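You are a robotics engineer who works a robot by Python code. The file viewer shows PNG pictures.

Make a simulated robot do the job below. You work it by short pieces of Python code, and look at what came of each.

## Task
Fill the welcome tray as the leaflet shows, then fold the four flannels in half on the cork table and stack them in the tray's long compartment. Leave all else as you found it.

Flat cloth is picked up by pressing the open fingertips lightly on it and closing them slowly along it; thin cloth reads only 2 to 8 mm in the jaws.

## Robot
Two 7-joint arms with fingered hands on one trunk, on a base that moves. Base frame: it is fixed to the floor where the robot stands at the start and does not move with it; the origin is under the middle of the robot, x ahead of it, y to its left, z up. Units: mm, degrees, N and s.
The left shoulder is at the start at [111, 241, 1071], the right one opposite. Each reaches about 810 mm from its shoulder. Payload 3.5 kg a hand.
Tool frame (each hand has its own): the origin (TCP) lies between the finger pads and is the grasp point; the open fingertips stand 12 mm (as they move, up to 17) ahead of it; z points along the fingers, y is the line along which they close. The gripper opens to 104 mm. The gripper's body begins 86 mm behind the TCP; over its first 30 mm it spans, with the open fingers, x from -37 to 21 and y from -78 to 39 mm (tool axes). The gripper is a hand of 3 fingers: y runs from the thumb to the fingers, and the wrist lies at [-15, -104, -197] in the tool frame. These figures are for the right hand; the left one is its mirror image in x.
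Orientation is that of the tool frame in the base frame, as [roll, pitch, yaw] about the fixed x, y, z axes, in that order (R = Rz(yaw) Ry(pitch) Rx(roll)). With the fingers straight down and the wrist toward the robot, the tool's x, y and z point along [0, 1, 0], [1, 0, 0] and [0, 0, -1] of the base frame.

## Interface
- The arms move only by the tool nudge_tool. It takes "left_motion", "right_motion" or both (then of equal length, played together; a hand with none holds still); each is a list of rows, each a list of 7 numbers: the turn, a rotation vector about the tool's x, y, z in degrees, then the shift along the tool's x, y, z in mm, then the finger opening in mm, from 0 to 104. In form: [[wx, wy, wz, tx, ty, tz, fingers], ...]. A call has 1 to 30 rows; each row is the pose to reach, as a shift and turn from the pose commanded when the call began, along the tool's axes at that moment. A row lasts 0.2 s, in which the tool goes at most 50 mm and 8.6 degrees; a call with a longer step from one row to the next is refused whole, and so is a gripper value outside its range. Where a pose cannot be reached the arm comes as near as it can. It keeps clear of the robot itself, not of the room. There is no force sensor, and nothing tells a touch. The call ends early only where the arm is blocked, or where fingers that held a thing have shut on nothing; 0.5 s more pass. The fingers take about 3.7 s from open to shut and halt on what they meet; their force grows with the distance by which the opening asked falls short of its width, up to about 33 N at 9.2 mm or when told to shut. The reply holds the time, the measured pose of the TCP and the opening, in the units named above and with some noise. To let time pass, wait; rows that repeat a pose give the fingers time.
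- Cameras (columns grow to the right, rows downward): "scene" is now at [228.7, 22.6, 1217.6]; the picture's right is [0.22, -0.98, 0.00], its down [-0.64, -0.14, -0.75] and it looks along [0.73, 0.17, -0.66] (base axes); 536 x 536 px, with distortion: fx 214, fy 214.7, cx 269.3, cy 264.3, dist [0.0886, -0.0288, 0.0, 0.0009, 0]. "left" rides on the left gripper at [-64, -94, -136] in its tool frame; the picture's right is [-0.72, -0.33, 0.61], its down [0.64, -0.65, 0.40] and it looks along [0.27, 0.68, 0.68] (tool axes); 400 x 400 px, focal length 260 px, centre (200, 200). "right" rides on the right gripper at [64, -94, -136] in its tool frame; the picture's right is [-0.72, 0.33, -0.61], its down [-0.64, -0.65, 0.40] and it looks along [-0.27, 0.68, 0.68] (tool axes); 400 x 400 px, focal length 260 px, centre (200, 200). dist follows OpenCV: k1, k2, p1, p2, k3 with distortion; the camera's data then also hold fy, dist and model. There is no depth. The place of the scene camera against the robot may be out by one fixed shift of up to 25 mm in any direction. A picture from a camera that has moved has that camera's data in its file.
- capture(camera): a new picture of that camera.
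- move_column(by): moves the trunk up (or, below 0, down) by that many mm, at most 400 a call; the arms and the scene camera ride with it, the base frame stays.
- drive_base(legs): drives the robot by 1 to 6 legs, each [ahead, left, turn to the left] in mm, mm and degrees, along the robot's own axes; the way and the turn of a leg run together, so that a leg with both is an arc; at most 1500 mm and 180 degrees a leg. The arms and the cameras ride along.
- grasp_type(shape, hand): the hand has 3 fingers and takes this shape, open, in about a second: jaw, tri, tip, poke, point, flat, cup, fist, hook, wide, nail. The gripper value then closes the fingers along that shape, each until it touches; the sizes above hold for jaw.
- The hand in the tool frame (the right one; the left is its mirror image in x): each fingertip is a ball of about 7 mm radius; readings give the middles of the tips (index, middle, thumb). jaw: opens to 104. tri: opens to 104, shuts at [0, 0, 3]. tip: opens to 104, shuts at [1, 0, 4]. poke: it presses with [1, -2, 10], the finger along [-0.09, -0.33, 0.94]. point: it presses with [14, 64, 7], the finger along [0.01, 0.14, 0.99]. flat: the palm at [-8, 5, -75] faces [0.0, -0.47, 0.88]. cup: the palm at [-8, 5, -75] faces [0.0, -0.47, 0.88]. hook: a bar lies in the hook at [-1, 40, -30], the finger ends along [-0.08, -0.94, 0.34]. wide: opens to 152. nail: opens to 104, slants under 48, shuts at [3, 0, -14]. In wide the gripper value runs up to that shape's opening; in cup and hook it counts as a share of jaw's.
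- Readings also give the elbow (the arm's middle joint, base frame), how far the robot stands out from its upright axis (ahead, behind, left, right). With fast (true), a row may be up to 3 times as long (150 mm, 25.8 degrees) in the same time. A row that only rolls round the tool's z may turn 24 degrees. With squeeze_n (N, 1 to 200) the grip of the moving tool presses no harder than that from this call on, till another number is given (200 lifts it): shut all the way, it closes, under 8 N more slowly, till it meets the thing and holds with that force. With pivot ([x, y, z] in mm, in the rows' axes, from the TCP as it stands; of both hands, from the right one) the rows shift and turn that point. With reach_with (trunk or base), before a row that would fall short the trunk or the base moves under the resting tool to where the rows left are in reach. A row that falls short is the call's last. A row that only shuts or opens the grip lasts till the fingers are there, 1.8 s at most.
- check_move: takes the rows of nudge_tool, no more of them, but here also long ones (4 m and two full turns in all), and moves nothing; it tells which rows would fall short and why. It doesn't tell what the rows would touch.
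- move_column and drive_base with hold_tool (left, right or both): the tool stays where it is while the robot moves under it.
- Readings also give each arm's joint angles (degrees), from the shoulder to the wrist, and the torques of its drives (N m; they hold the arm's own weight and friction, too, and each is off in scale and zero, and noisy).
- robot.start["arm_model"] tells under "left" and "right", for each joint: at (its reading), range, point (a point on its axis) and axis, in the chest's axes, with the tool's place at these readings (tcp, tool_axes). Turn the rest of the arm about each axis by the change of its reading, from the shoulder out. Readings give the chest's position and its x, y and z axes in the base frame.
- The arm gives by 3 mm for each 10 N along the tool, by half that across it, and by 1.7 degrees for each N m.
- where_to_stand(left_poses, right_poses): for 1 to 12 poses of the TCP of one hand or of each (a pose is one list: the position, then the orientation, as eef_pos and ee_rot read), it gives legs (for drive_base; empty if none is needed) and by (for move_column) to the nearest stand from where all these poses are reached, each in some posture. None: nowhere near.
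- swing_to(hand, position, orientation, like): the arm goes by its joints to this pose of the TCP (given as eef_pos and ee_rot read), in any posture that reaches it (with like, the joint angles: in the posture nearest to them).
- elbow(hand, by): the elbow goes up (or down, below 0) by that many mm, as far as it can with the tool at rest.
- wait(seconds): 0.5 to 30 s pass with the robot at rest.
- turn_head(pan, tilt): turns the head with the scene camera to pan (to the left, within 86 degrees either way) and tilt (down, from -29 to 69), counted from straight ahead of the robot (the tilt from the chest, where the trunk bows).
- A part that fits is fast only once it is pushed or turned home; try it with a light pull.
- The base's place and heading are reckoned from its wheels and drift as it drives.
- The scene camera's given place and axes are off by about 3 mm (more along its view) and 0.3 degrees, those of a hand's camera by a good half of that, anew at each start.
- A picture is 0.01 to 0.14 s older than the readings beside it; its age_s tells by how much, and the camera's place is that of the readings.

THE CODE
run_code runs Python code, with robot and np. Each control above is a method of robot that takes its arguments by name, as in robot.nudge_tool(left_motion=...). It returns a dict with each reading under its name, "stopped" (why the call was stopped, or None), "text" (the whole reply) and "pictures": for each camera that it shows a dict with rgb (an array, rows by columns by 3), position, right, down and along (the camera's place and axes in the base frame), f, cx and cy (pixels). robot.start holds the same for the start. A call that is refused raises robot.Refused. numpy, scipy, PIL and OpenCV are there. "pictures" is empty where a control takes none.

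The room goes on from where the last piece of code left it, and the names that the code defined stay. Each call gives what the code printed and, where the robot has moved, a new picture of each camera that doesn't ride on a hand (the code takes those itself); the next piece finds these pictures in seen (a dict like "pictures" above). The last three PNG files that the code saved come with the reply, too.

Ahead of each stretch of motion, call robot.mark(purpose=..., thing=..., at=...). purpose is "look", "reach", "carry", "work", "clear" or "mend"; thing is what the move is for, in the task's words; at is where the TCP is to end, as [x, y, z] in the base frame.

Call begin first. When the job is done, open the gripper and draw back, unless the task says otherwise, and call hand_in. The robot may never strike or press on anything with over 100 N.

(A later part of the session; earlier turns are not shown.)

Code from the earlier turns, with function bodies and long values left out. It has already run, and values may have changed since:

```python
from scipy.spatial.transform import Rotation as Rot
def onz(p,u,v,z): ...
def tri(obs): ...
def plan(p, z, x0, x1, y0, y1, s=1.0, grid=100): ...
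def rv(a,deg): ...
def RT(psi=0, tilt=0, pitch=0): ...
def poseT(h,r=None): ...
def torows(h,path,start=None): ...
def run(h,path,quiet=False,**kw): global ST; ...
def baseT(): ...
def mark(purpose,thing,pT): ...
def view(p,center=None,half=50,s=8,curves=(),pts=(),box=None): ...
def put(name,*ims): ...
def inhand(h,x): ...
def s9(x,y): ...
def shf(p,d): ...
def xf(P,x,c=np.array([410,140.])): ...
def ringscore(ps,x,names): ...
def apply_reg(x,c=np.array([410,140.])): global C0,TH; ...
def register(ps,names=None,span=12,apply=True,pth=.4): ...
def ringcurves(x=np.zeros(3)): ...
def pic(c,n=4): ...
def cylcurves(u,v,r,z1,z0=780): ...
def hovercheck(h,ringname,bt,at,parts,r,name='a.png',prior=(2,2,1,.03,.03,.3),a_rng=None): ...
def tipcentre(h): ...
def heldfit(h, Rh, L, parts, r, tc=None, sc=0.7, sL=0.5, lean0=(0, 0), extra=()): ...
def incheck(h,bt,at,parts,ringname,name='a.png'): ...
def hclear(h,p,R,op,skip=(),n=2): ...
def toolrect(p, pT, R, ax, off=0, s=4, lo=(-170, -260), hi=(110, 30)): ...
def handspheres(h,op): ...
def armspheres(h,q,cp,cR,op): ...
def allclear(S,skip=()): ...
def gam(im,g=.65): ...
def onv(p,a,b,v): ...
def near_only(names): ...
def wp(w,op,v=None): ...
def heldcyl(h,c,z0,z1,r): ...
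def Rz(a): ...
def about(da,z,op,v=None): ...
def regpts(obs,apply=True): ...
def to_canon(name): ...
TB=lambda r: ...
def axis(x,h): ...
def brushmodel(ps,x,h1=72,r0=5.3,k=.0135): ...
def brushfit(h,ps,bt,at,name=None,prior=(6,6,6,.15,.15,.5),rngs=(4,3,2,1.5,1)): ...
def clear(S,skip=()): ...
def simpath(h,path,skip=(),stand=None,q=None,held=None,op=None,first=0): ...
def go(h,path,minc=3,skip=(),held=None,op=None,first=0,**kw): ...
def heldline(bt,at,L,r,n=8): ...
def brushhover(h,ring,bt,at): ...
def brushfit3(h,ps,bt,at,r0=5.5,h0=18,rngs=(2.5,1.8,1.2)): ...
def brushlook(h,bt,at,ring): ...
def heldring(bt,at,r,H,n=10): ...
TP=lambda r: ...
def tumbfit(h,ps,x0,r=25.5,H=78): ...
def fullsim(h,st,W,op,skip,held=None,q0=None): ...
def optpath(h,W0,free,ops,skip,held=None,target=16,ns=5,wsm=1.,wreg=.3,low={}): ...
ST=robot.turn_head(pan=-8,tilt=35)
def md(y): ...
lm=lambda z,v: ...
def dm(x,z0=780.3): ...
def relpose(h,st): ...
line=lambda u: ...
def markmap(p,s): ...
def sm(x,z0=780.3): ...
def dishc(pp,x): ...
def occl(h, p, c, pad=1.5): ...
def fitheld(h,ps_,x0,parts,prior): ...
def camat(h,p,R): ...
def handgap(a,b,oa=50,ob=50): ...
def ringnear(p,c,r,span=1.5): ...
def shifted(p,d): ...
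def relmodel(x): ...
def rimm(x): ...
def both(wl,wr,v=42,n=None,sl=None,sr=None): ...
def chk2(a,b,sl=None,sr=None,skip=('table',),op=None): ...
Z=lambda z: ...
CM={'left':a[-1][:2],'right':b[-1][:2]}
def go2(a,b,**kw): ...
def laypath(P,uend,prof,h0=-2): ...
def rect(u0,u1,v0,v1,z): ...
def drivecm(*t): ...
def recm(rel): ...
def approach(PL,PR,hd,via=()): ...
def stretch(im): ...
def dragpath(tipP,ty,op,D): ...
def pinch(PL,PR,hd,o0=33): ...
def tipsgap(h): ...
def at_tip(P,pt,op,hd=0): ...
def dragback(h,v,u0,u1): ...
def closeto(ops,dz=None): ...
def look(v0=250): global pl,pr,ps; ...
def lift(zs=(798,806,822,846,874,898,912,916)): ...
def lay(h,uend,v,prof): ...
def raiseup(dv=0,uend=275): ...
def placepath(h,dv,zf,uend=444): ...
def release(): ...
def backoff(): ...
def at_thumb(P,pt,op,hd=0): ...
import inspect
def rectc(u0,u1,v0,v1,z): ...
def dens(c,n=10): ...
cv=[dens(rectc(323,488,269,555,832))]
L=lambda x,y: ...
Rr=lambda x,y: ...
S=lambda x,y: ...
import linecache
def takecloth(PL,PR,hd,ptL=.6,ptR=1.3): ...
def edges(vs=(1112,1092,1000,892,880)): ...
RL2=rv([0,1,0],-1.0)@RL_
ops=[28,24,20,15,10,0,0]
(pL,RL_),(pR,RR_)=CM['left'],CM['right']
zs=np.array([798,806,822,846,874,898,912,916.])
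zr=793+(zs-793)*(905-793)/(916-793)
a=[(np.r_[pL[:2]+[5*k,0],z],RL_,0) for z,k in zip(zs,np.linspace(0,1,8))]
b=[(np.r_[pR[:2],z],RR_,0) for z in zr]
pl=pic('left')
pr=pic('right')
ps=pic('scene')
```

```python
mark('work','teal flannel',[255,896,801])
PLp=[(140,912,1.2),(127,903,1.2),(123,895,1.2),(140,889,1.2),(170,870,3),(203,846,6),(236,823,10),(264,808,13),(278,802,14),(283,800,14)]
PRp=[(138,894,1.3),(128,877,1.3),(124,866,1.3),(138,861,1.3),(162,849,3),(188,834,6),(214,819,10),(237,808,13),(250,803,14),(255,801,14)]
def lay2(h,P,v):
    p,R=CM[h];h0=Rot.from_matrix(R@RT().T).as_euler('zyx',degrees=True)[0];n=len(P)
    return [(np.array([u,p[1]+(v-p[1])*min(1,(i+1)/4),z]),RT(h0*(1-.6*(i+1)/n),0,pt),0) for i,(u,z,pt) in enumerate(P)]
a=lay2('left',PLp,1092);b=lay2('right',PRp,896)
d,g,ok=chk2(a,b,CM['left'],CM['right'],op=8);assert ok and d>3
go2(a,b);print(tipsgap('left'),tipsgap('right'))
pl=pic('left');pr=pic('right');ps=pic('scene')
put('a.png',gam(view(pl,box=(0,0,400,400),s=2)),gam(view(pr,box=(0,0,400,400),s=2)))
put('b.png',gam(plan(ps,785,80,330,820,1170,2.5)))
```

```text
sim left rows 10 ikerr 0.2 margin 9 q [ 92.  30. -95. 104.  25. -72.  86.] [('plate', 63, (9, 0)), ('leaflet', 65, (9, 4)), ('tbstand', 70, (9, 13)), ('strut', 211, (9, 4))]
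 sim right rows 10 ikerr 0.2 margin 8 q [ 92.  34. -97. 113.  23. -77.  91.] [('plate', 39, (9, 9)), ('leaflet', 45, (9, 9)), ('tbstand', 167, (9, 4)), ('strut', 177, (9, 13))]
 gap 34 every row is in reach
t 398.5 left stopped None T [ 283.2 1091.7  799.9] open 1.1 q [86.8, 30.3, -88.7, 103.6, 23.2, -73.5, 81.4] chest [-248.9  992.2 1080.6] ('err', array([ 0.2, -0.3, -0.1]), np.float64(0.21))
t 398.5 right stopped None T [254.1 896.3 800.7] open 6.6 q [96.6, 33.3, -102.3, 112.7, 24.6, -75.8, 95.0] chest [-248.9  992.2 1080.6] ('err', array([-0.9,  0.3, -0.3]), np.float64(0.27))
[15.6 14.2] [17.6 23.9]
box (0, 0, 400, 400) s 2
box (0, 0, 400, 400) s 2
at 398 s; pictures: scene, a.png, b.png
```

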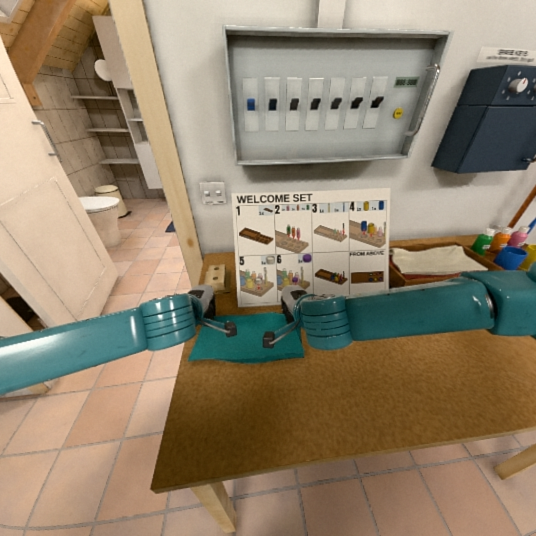

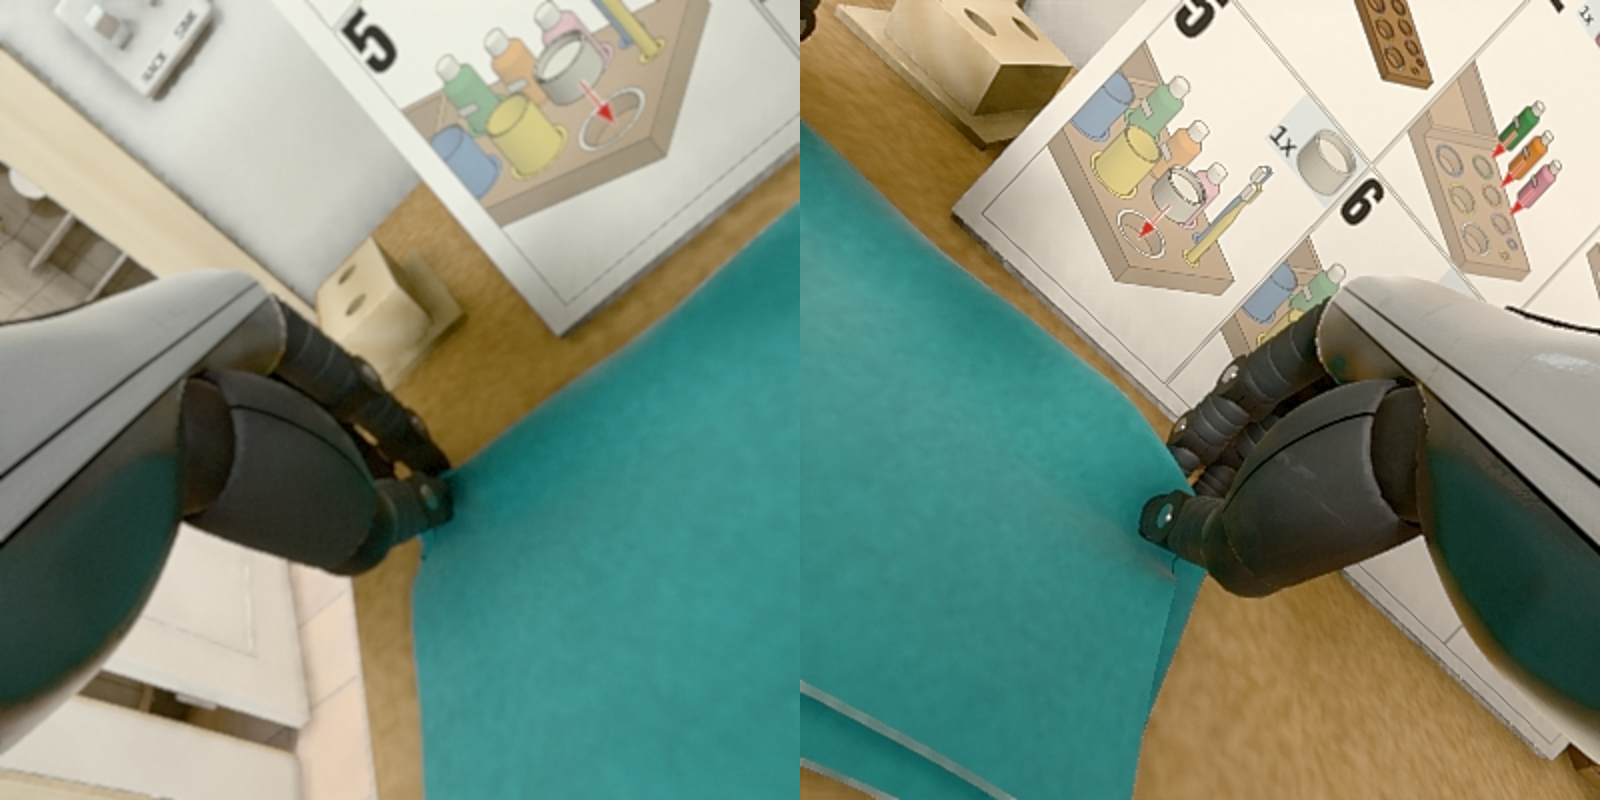

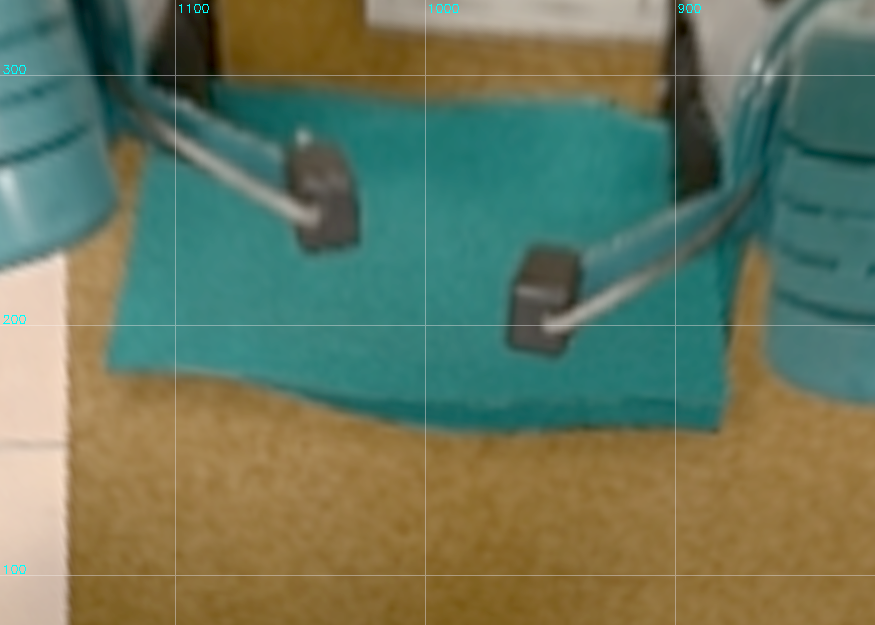

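```python
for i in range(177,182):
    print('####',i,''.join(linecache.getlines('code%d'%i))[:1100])
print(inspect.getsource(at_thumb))
print(ST['left_fingertips'],ST['left_joint torques'])
put('a.png',gam(view(pl,box=(170,200,270,300),s=8)),gam(plan(pl,785,150,330,980,1160,4.4)))
```

```text
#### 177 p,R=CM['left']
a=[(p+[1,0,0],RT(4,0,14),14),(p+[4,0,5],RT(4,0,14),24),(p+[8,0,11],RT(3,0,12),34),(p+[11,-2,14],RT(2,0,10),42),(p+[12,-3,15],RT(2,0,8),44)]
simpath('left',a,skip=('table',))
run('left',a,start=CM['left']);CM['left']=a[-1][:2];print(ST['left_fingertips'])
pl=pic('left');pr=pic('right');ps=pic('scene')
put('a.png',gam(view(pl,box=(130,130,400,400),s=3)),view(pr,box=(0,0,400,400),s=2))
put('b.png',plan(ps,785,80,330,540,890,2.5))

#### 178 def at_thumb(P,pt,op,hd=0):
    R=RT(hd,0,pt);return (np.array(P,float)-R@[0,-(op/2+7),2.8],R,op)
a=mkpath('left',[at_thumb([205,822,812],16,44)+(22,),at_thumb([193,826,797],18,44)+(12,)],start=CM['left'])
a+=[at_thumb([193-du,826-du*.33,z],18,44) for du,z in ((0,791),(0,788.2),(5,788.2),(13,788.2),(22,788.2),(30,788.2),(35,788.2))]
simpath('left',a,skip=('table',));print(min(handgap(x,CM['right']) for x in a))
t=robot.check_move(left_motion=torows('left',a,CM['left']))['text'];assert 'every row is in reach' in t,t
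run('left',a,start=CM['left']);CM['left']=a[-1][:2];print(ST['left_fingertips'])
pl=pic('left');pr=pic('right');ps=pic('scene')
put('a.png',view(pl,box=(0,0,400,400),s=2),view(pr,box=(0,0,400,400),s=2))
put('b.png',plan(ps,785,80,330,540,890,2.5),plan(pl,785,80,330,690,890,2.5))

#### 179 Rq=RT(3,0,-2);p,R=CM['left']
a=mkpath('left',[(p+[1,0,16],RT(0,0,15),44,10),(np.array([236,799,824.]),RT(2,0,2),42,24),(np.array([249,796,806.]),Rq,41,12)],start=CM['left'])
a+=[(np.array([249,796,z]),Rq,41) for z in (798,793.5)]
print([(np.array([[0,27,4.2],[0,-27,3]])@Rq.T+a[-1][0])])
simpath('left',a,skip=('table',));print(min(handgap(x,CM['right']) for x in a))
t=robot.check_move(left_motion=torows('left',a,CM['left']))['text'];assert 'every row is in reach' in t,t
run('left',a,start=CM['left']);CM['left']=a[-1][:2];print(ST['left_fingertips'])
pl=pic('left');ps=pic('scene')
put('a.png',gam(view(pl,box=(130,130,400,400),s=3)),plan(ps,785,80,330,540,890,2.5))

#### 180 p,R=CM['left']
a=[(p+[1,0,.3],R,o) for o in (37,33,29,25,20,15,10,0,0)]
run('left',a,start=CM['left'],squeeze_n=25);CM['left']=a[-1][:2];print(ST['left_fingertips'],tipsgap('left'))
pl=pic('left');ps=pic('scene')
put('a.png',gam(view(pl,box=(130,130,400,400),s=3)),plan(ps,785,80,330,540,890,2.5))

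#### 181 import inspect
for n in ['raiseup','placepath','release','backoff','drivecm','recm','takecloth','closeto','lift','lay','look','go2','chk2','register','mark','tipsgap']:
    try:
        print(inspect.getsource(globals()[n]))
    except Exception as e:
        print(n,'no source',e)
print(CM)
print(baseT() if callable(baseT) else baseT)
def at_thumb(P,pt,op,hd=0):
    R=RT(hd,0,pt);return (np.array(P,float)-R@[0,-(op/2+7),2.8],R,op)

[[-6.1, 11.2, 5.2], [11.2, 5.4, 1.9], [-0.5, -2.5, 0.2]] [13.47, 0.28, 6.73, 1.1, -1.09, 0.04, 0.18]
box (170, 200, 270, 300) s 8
at 398 s; pictures: a.png
```

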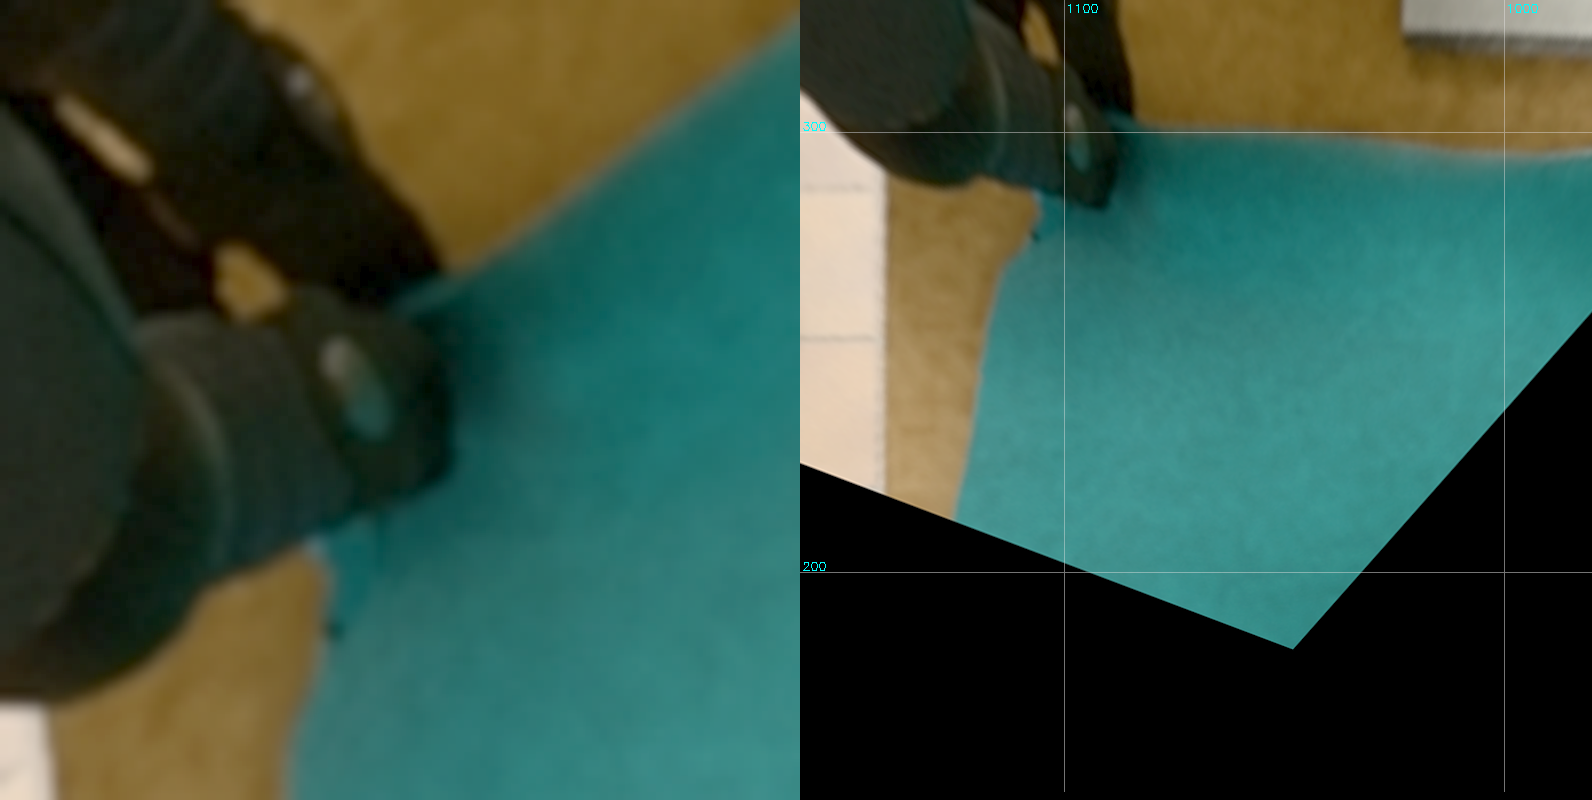

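```python
mark('reach','teal flannel',(276,1090,794))
p,R=CM['left']
a=[(np.array([u,v,z]),RT(0,0,pt),o) for u,v,z,pt,o in ((283.5,1092,801,14,16),(285,1092,807,11,30),(284,1091,809,6,41),(280,1090,805,1,42),(277.5,1090,798.5,-2,42),(277,1090,794.5,-2,42))]
simpath('left',a,skip=('table',));print(min(handgap(x,CM['right']) for x in a))
t=robot.check_move(left_motion=torows('left',a,CM['left']))['text'];assert 'every row is in reach' in t,t
r=run('left',a,start=CM['left']);CM['left']=a[-1][:2];print(ST['left_fingertips'],ST['stopped'])
p,R=poseT('left');print((np.array(ST['left_fingertips'])@R.T+p).round(1).tolist())
pl=pic('left');ps=pic('scene')
put('a.png',gam(view(pl,box=(130,130,400,400),s=3)),gam(plan(ps,785,80,330,820,1170,2.5)))
```

```text
sim left rows 6 ikerr 0.0 margin 39 q [ 90.  26. -85.  93.  44. -76.  70.] [('tbstand', 54, (5, 4)), ('leaflet', 55, (5, 4)), ('plate', 59, (5, 0)), ('strut', 198, (2, 4))]
33.715997072432145
t 400.2 left stopped None T [ 278.2 1089.5  796.1] open 40.8 q [90.5, 26.2, -86.0, 92.9, 44.8, -75.0, 70.1] chest [-249.   992.2 1081.3] ('err', array([ 1.2, -0.5,  1.6]), np.float64(0.13))
[[-5.6, 27.9, 3.9], [10.5, 28.3, 3.3], [-0.4, -28.5, 3.4]] None
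[[306.0, 1083.9, 791.2], [306.4, 1100.0, 791.8], [249.6, 1089.1, 793.7]]
box (130, 130, 400, 400) s 3
at 400 s; pictures: scene, a.png
```

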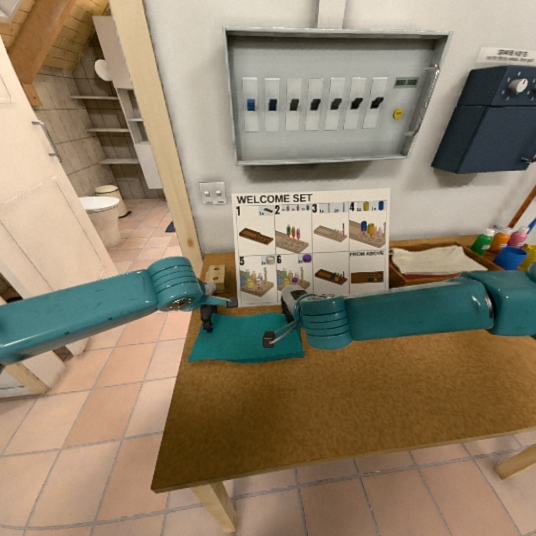

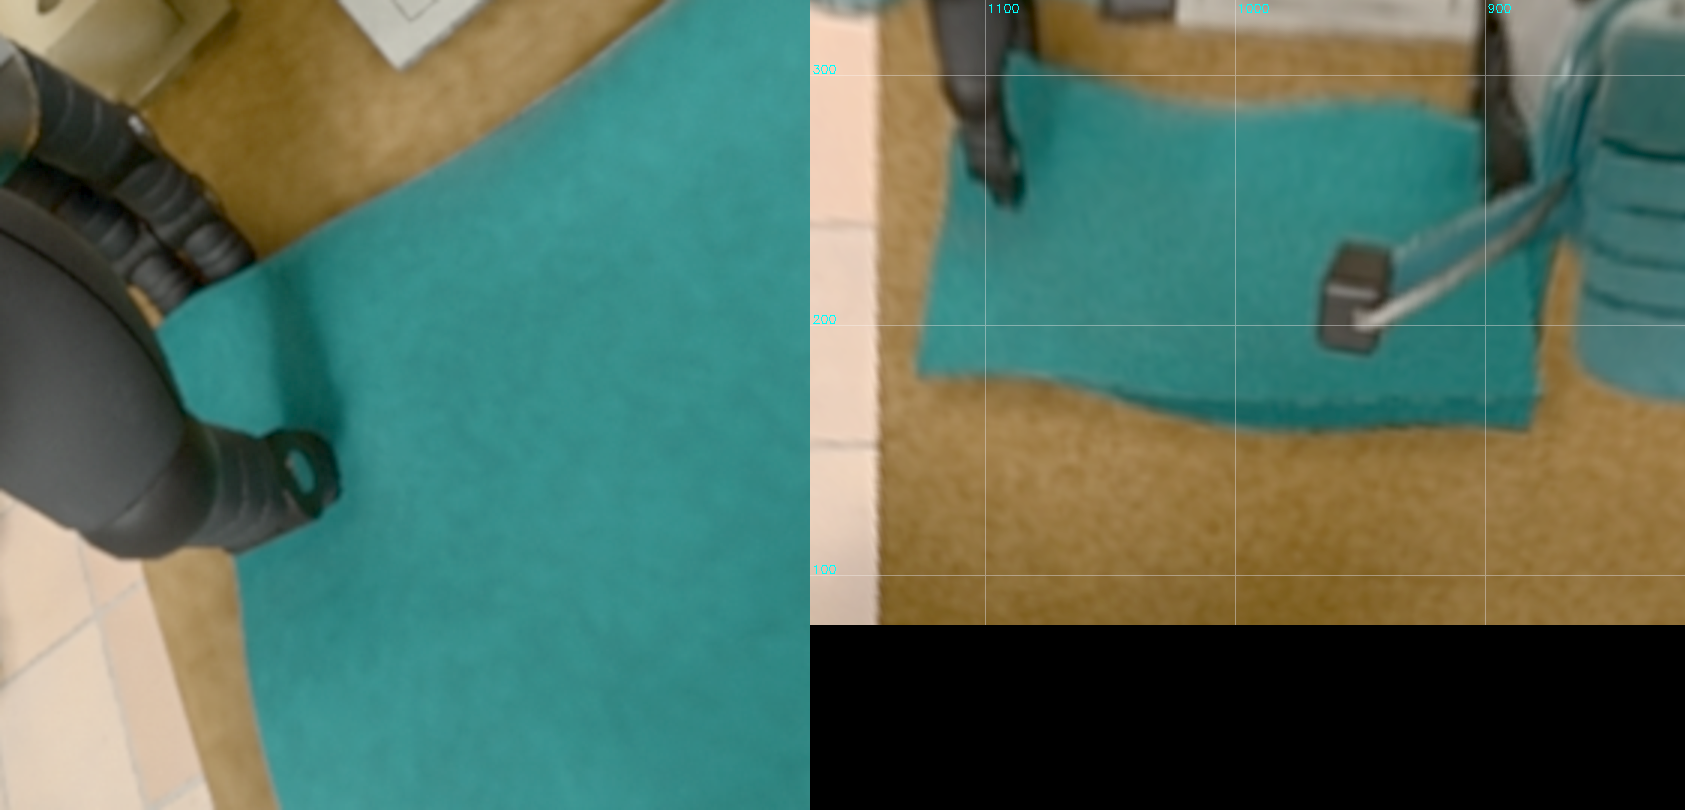

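```python
p,R=CM['left']
a=[(p+[-1,0,.2],R,o) for o in (37,33,29,25,20,15,10,0,0)]
run('left',a,start=CM['left'],squeeze_n=25);CM['left']=a[-1][:2];print(ST['stopped'],ST['left_fingertips'],tipsgap('left'))
pl=pic('left');ps=pic('scene')
put('a.png',gam(view(pl,box=(130,130,400,400),s=3)),gam(plan(ps,785,80,330,820,1170,2.5)))
```

```text
t 402.7 left stopped None T [ 276.8 1089.5  795.6] open 12.0 q [90.4, 26.3, -86.0, 93.4, 44.5, -75.1, 70.5] chest [-248.9  992.  1081.2] ('err', array([ 0.8, -0.5,  0.9]), np.float64(0.16))
None [[-6.0, 11.4, 2.3], [11.3, 11.6, 2.7], [0.0, -6.9, 0.8]] [19.3 21.8]
box (130, 130, 400, 400) s 3
at 403 s; pictures: scene, a.png
```

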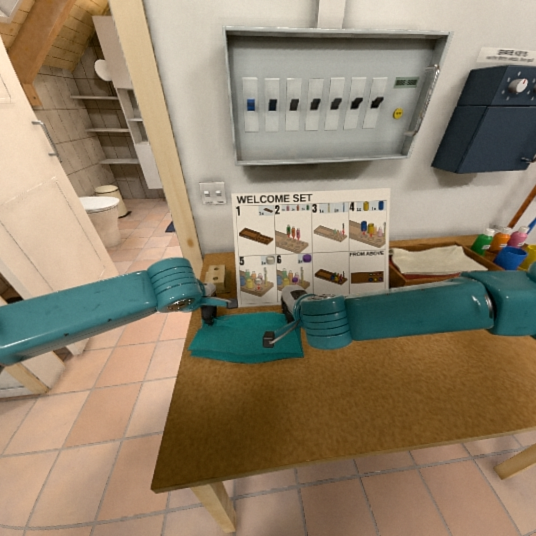

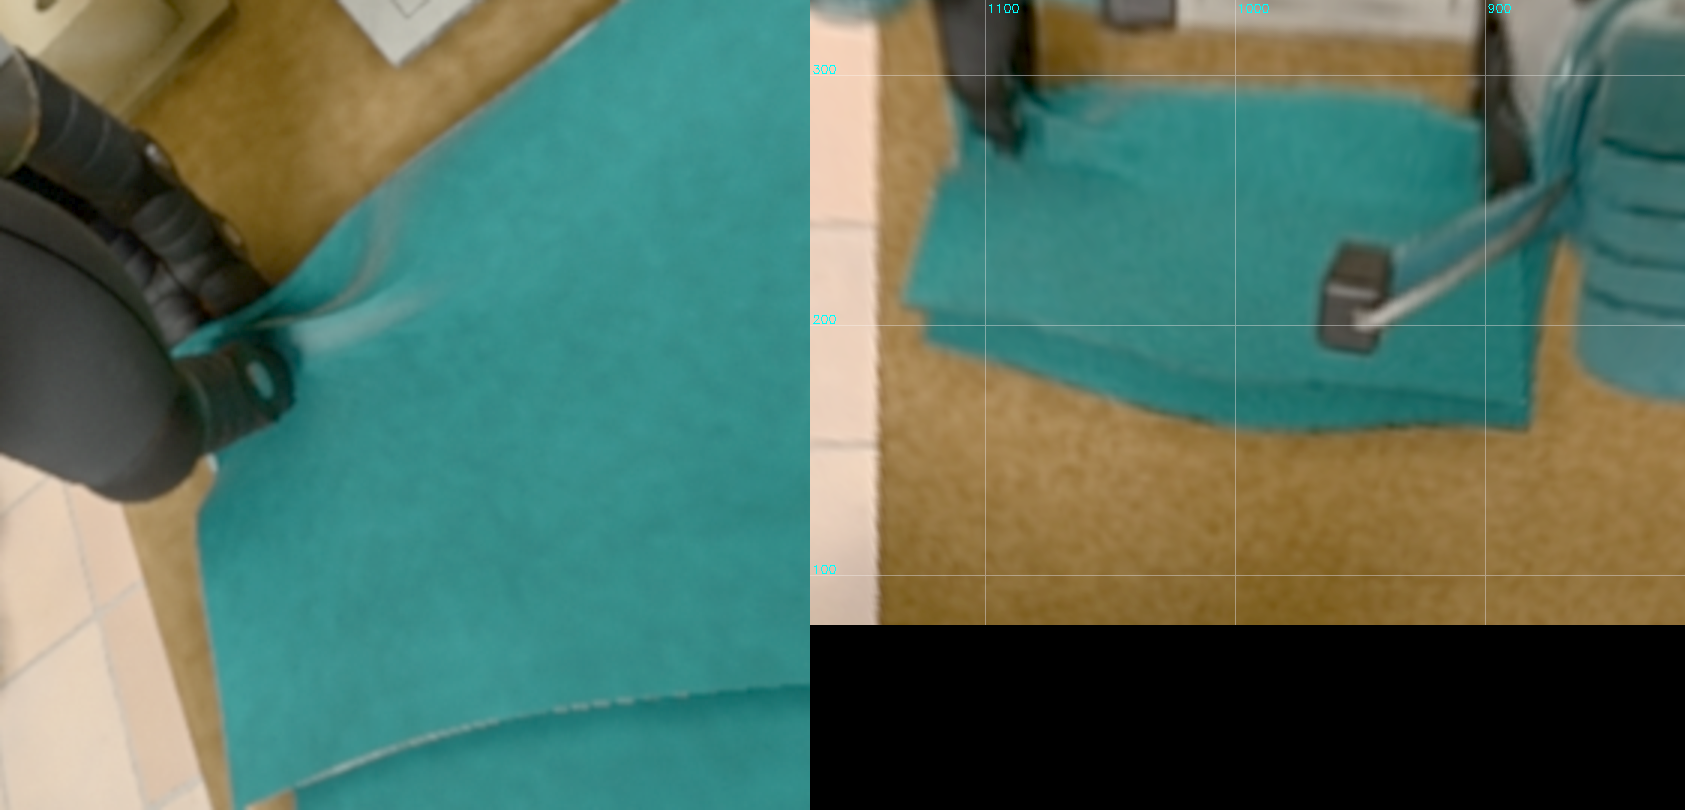

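```python
mark('carry','teal flannel',(256,896,927))
pL,RL_=CM['left'];pR,RR_=CM['right']
hL=Rot.from_matrix(RL_@RT().T).as_euler('zyx',degrees=True)[0];hR=Rot.from_matrix(RR_@RT().T).as_euler('zyx',degrees=True)[0]
wl=[(np.array([268,1090,828.]),RT(hL,0,0),0,22),(np.array([256,1090,916.]),RT(hL,0,2),0,32)]
wr=[(np.array([252,896,838.]),RT(hR,0,8),0,22),(np.array([256,896,927.]),RT(hR,0,2),0,32)]
a,b=both(wl,wr,sl=CM['left'],sr=CM['right'])
d,g,ok=chk2(a,b,CM['left'],CM['right'],op=8);assert ok and d>3
go2(a,b);print(tipsgap('left'),tipsgap('right'))
pl=pic('left');pr=pic('right');ps=pic('scene')
put('a.png',gam(view(pl,box=(0,0,400,400),s=2)),gam(view(pr,box=(0,0,400,400),s=2)))
put('b.png',gam(view(ps,box=(130,170,430,470),s=3)))
```

```text
sim left rows 6 ikerr 0.0 margin 32 q [106.  30. -86. 104.  55. -83.  74.] [('leaflet', 62, (0, 4)), ('plate', 65, (0, 1)), ('tbstand', 69, (0, 4)), ('strut', 199, (3, 8))]
 sim right rows 6 ikerr 0.0 margin 32 q [111.  33. -89. 106.  58. -82.  76.] [('plate', 44, (0, 9)), ('leaflet', 51, (0, 9)), ('strut', 136, (5, 13)), ('tbstand', 168, (0, 4))]
 gap 26 every row is in reach
t 404.4 left stopped None T [ 256.1 1090.1  916.2] open 6.8 q [101.2, 29.2, -79.5, 104.3, 52.4, -87.4, 71.4] chest [-248.5  992.2 1080.5] ('err', array([0.1, 0.1, 0.2]), np.float64(0.28))
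t 404.4 right stopped None T [255.6 895.8 927. ] open 6.6 q [112.1, 32.6, -91.0, 106.7, 59.1, -81.4, 77.1] chest [-248.5  992.2 1080.5] ('err', array([-0.4, -0.2,  0. ]), np.float64(0.35))
[18.1 22.1] [17.6 22.5]
box (0, 0, 400, 400) s 2
box (0, 0, 400, 400) s 2
box (130, 170, 430, 470) s 3
at 406 s; pictures: scene, a.png, b.png
```

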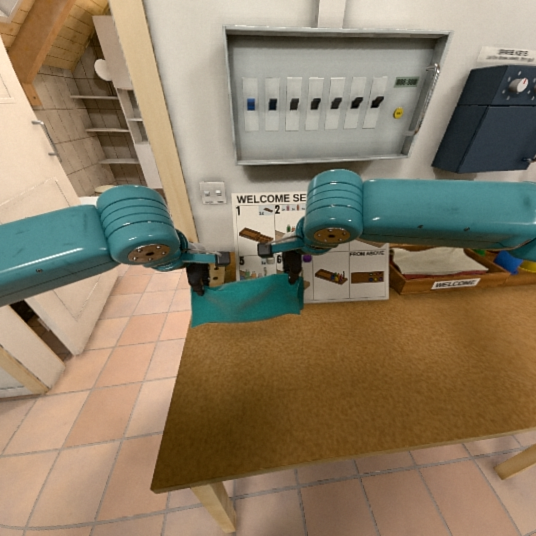

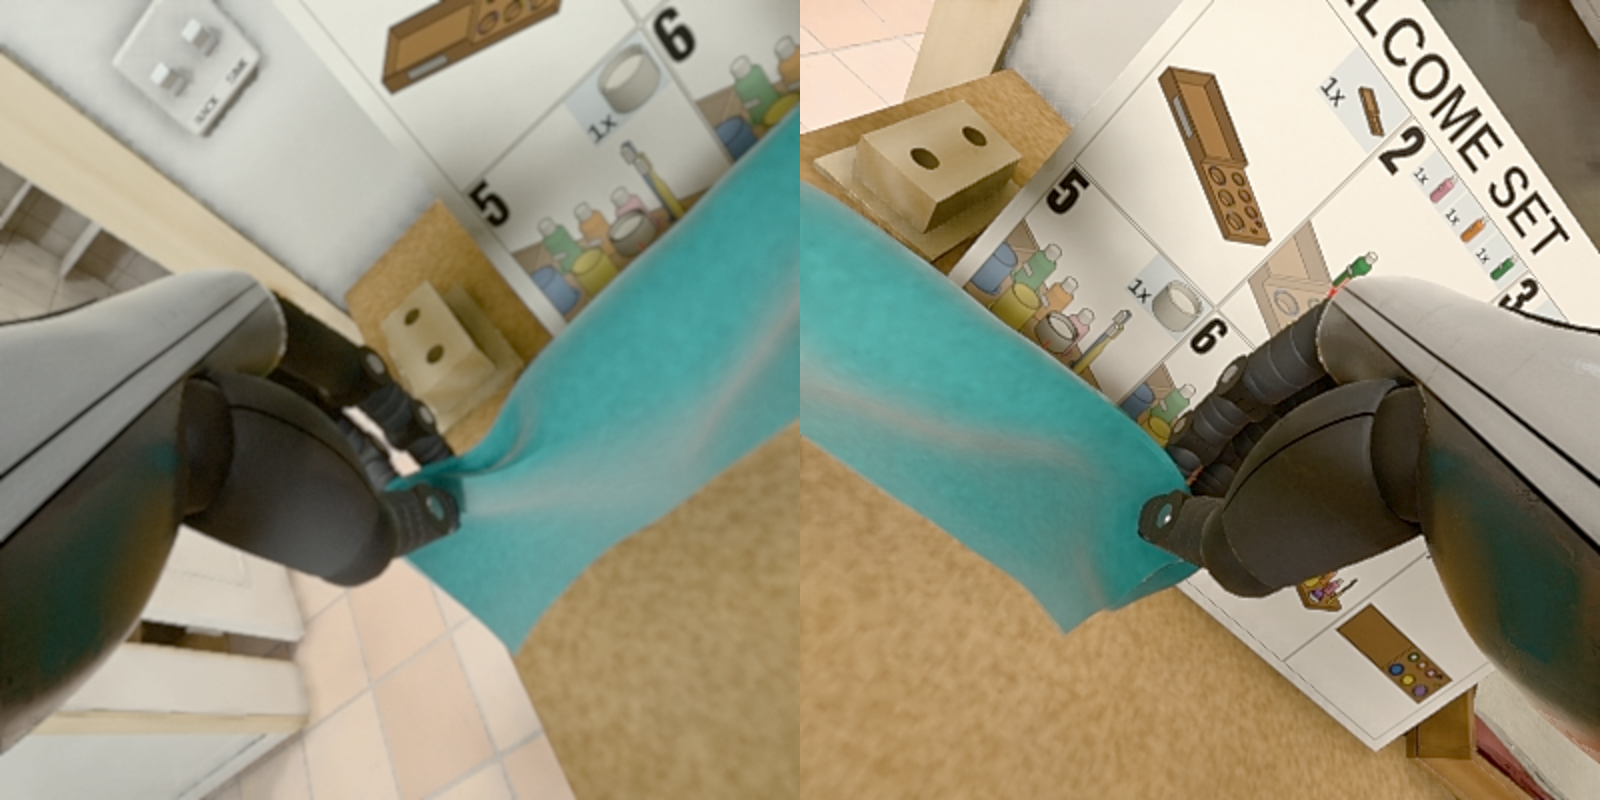

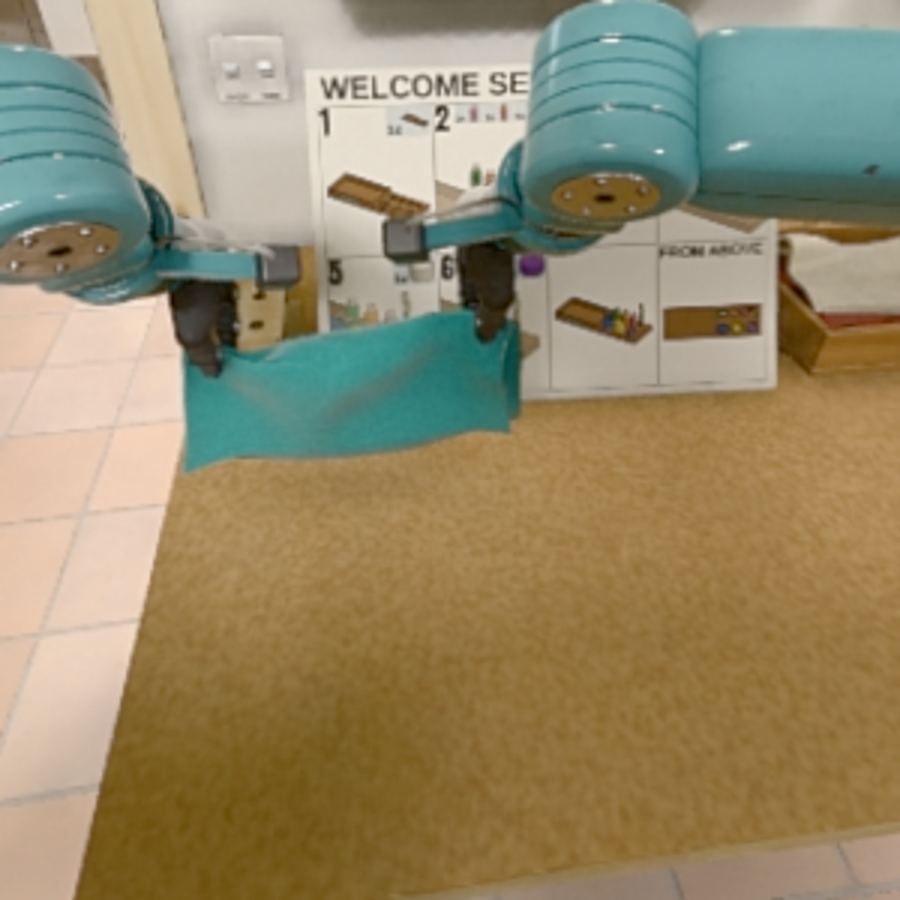

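```python
cl=tri([(pl,512/2,655/2),(ps,130+186/3,170+473/3)]);cr=tri([(pr,266/2,635/2),(ps,130+509/3,170+433/3)]);print(cl,cr,baseT())
mark('carry','teal flannel',(262,314,927))
rel=drivecm((-333,414,0))
pl=pic('left');pr=pic('right');ps=pic('scene')
x=register([pr,ps],['white','yellow'],span=20,apply=False,pth=.8)
put('a.png',gam(view(pl,box=(0,0,400,400),s=2,curves=[xf(c,x) for c in cv])),gam(view(pr,box=(0,0,400,400),s=2,curves=[xf(c,x) for c in cv])))
put('b.png',gam(view(ps,box=(130,170,430,470),s=3,curves=[xf(c,x) for c in cv])))
print(tipsgap('left'),tipsgap('right'))
```

```text
(array([ 225.2, 1118. ,  836.3]), [0.9, 0.9]) (array([233.9, 876.2, 832.8]), [0.6, 0.6]) [-339.5  987.9    1. ]
t 409.2 stopped None baseT [-330.4  412.    -0.7] L [266.1 497.9 915.6] R [260.4 304.  926.6]
  edgefit n [32, 33, 14, 16, 15, 37, 9, 35] med px 0.20
reg (np.float32(27.499968), np.int64(2), np.int64(-6)) [ 1.6  -3.59  0.3 ]
box (0, 0, 400, 400) s 2
box (0, 0, 400, 400) s 2
box (130, 170, 430, 470) s 3
[17.  21.2] [17.6 22.5]
at 409 s; pictures: scene, a.png, b.png
```

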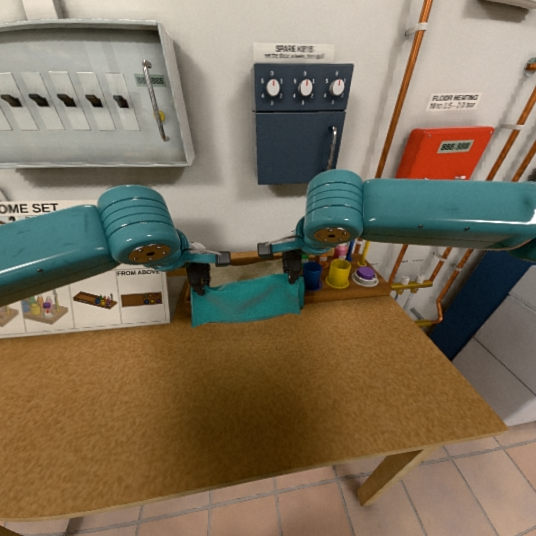

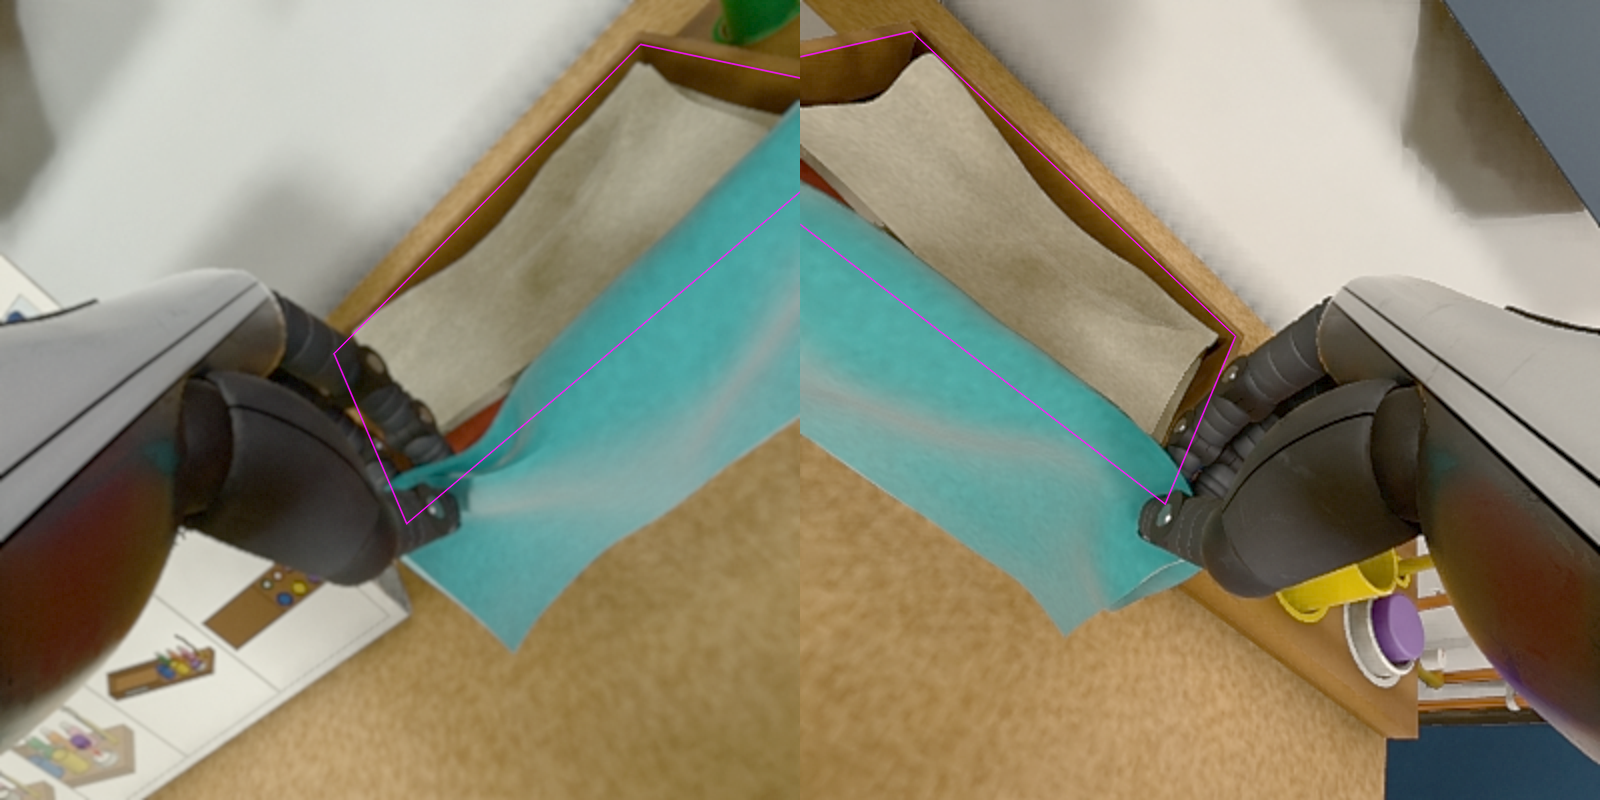

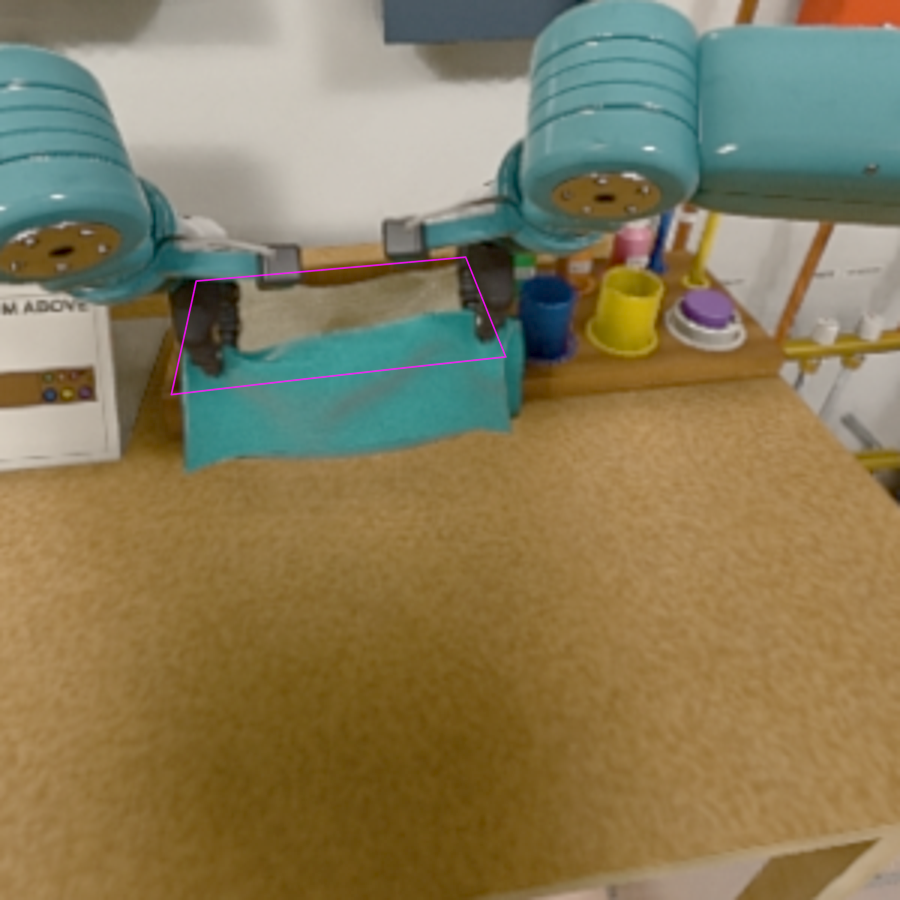

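```python
apply_reg(x);recm(rel);print(baseT(),CM['left'][0],CM['right'][0])
dv=412-(CM['left'][0][1]+CM['right'][0][1])/2;print(dv)
def place2(h,dv,P):
    p,R=CM[h];h0=Rot.from_matrix(R@RT().T).as_euler('zyx',degrees=True)[0]
    return [(np.array([u,p[1]+dv*min(1,(i+1)/3),z]),RT(h0*(1-.5*min(1,(i+1)/5)),0,pt),0) for i,(u,z,pt) in enumerate(P)]
a=place2('left',dv,[(292,916,3),(323,909,4),(355,895,7),(385,880,10),(408,866,13),(422,855,15),(429,849,15),(431,847,15)])
b=place2('right',dv,[(292,926,3),(326,916,4),(360,900,7),(392,883,10),(416,867,13),(431,854,15),(438,847,15),(440,845,15)])
mark('carry','teal flannel',b[-1][0])
d,g,ok=chk2(a,b,CM['left'],CM['right'],op=8);assert ok and d>3
go2(a,b);print(tipsgap('left'),tipsgap('right'))
pl=pic('left');pr=pic('right');ps=pic('scene')
put('a.png',gam(view(pl,box=(0,0,400,400),s=2,curves=cv)),gam(view(pr,box=(0,0,400,400),s=2,curves=cv)))
put('b.png',gam(view(ps,box=(170,230,320,330),s=8,curves=cv)))
```

```text
[-330.5  419.5   -1. ] [266.3 502.1 915.4] [260.1 308.6 926.6]
6.65895089867729
 sim left rows 8 ikerr 0.0 margin 32 q [ 93.  17. -83.  65.  35. -57.  62.] [('wleft', 29, (7, 9)), ('wback', 38, (7, 10)), ('tfloor', 41, (7, 18)), ('leaflet', 46, (7, 33))]
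 sim right rows 8 ikerr 0.0 margin 37 q [ 95.  15. -86.  60.  38. -54.  61.] [('wright', 28, (7, 9)), ('wback', 29, (7, 0)), ('tfloor', 39, (7, 18)), ('trayblock', 43, (7, 9))]
 gap 25 every row is in reach
t 411.5 left stopped None T [430.3 508.8 846.8] open 5.4 q [93.3, 16.7, -83.3, 65.1, 35.1, -57.0, 61.6] chest [-241.5  420.9 1081.3] ('err', array([-0.7,  0. , -0.2]), np.float64(0.2))
t 411.5 right stopped None T [439.1 313.6 845.9] open 6.5 q [99.6, 14.8, -95.5, 60.4, 42.3, -50.9, 66.2] chest [-241.5  420.9 1081.3] ('err', array([-0.9, -1.7,  0.9]), np.float64(0.47))
[18.8 20.4] [17.6 22.5]
box (0, 0, 400, 400) s 2
box (0, 0, 400, 400) s 2
box (170, 230, 320, 330) s 8
at 412 s; pictures: scene, a.png, b.png
```

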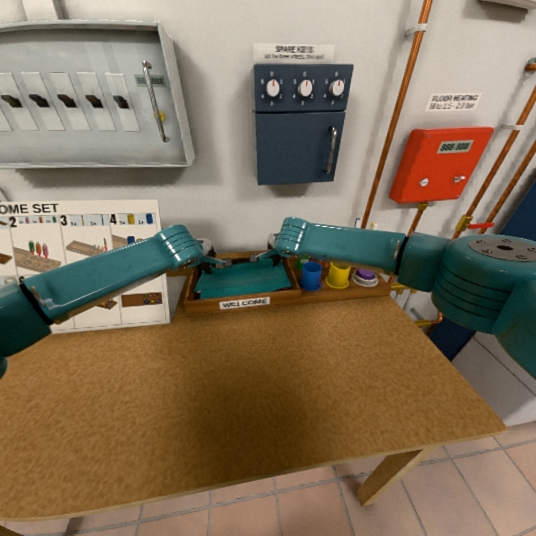

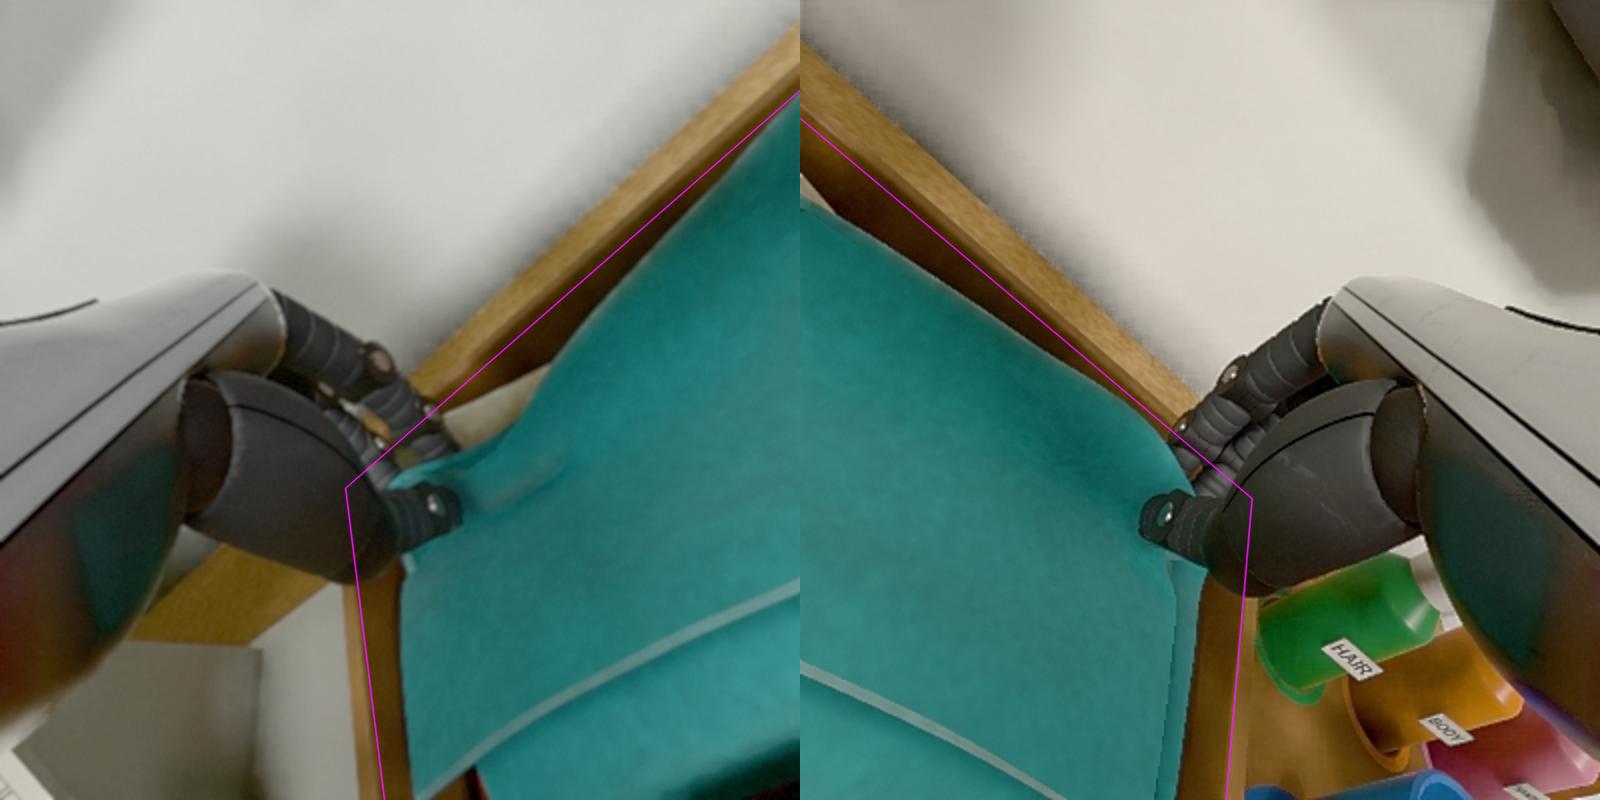

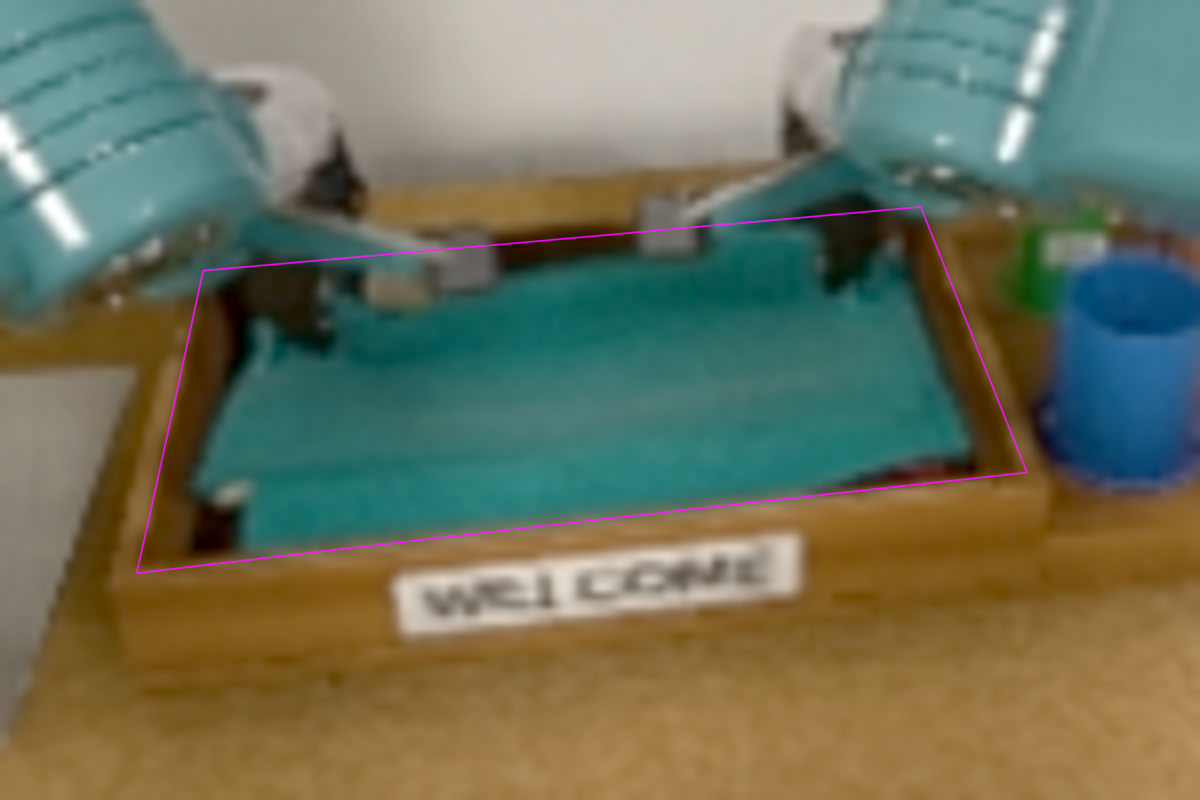

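```python
put('a.png',gam(plan(pl,825,300,510,380,570,3.5)),gam(plan(pr,825,300,510,250,440,3.5)))
put('b.png',gam(plan(ps,825,300,510,250,570,3.5)))
for z in (820,826,832):
    print(z,'top L corner',onz(ps,170+195/8,230+490/8,z),onz(pl,415/2,800/2,z),'bottom L side',onz(ps,170+245/8,230+545/8,z),onz(pl,488/2,798/2,z))
```

```text
820 top L corner [373.1 546.3 820. ] [365.3 554.4 820. ] bottom L side [343.1 527.  820. ] [356.8 531.2 820. ]
826 top L corner [366.1 544.3 826. ] [362.6 549.6 826. ] bottom L side [336.6 525.2 826. ] [354.4 527.4 826. ]
832 top L corner [359.1 542.3 832. ] [359.8 544.9 832. ] bottom L side [330.  523.5 832. ] [352.  523.7 832. ]
at 412 s; pictures: a.png, b.png
```

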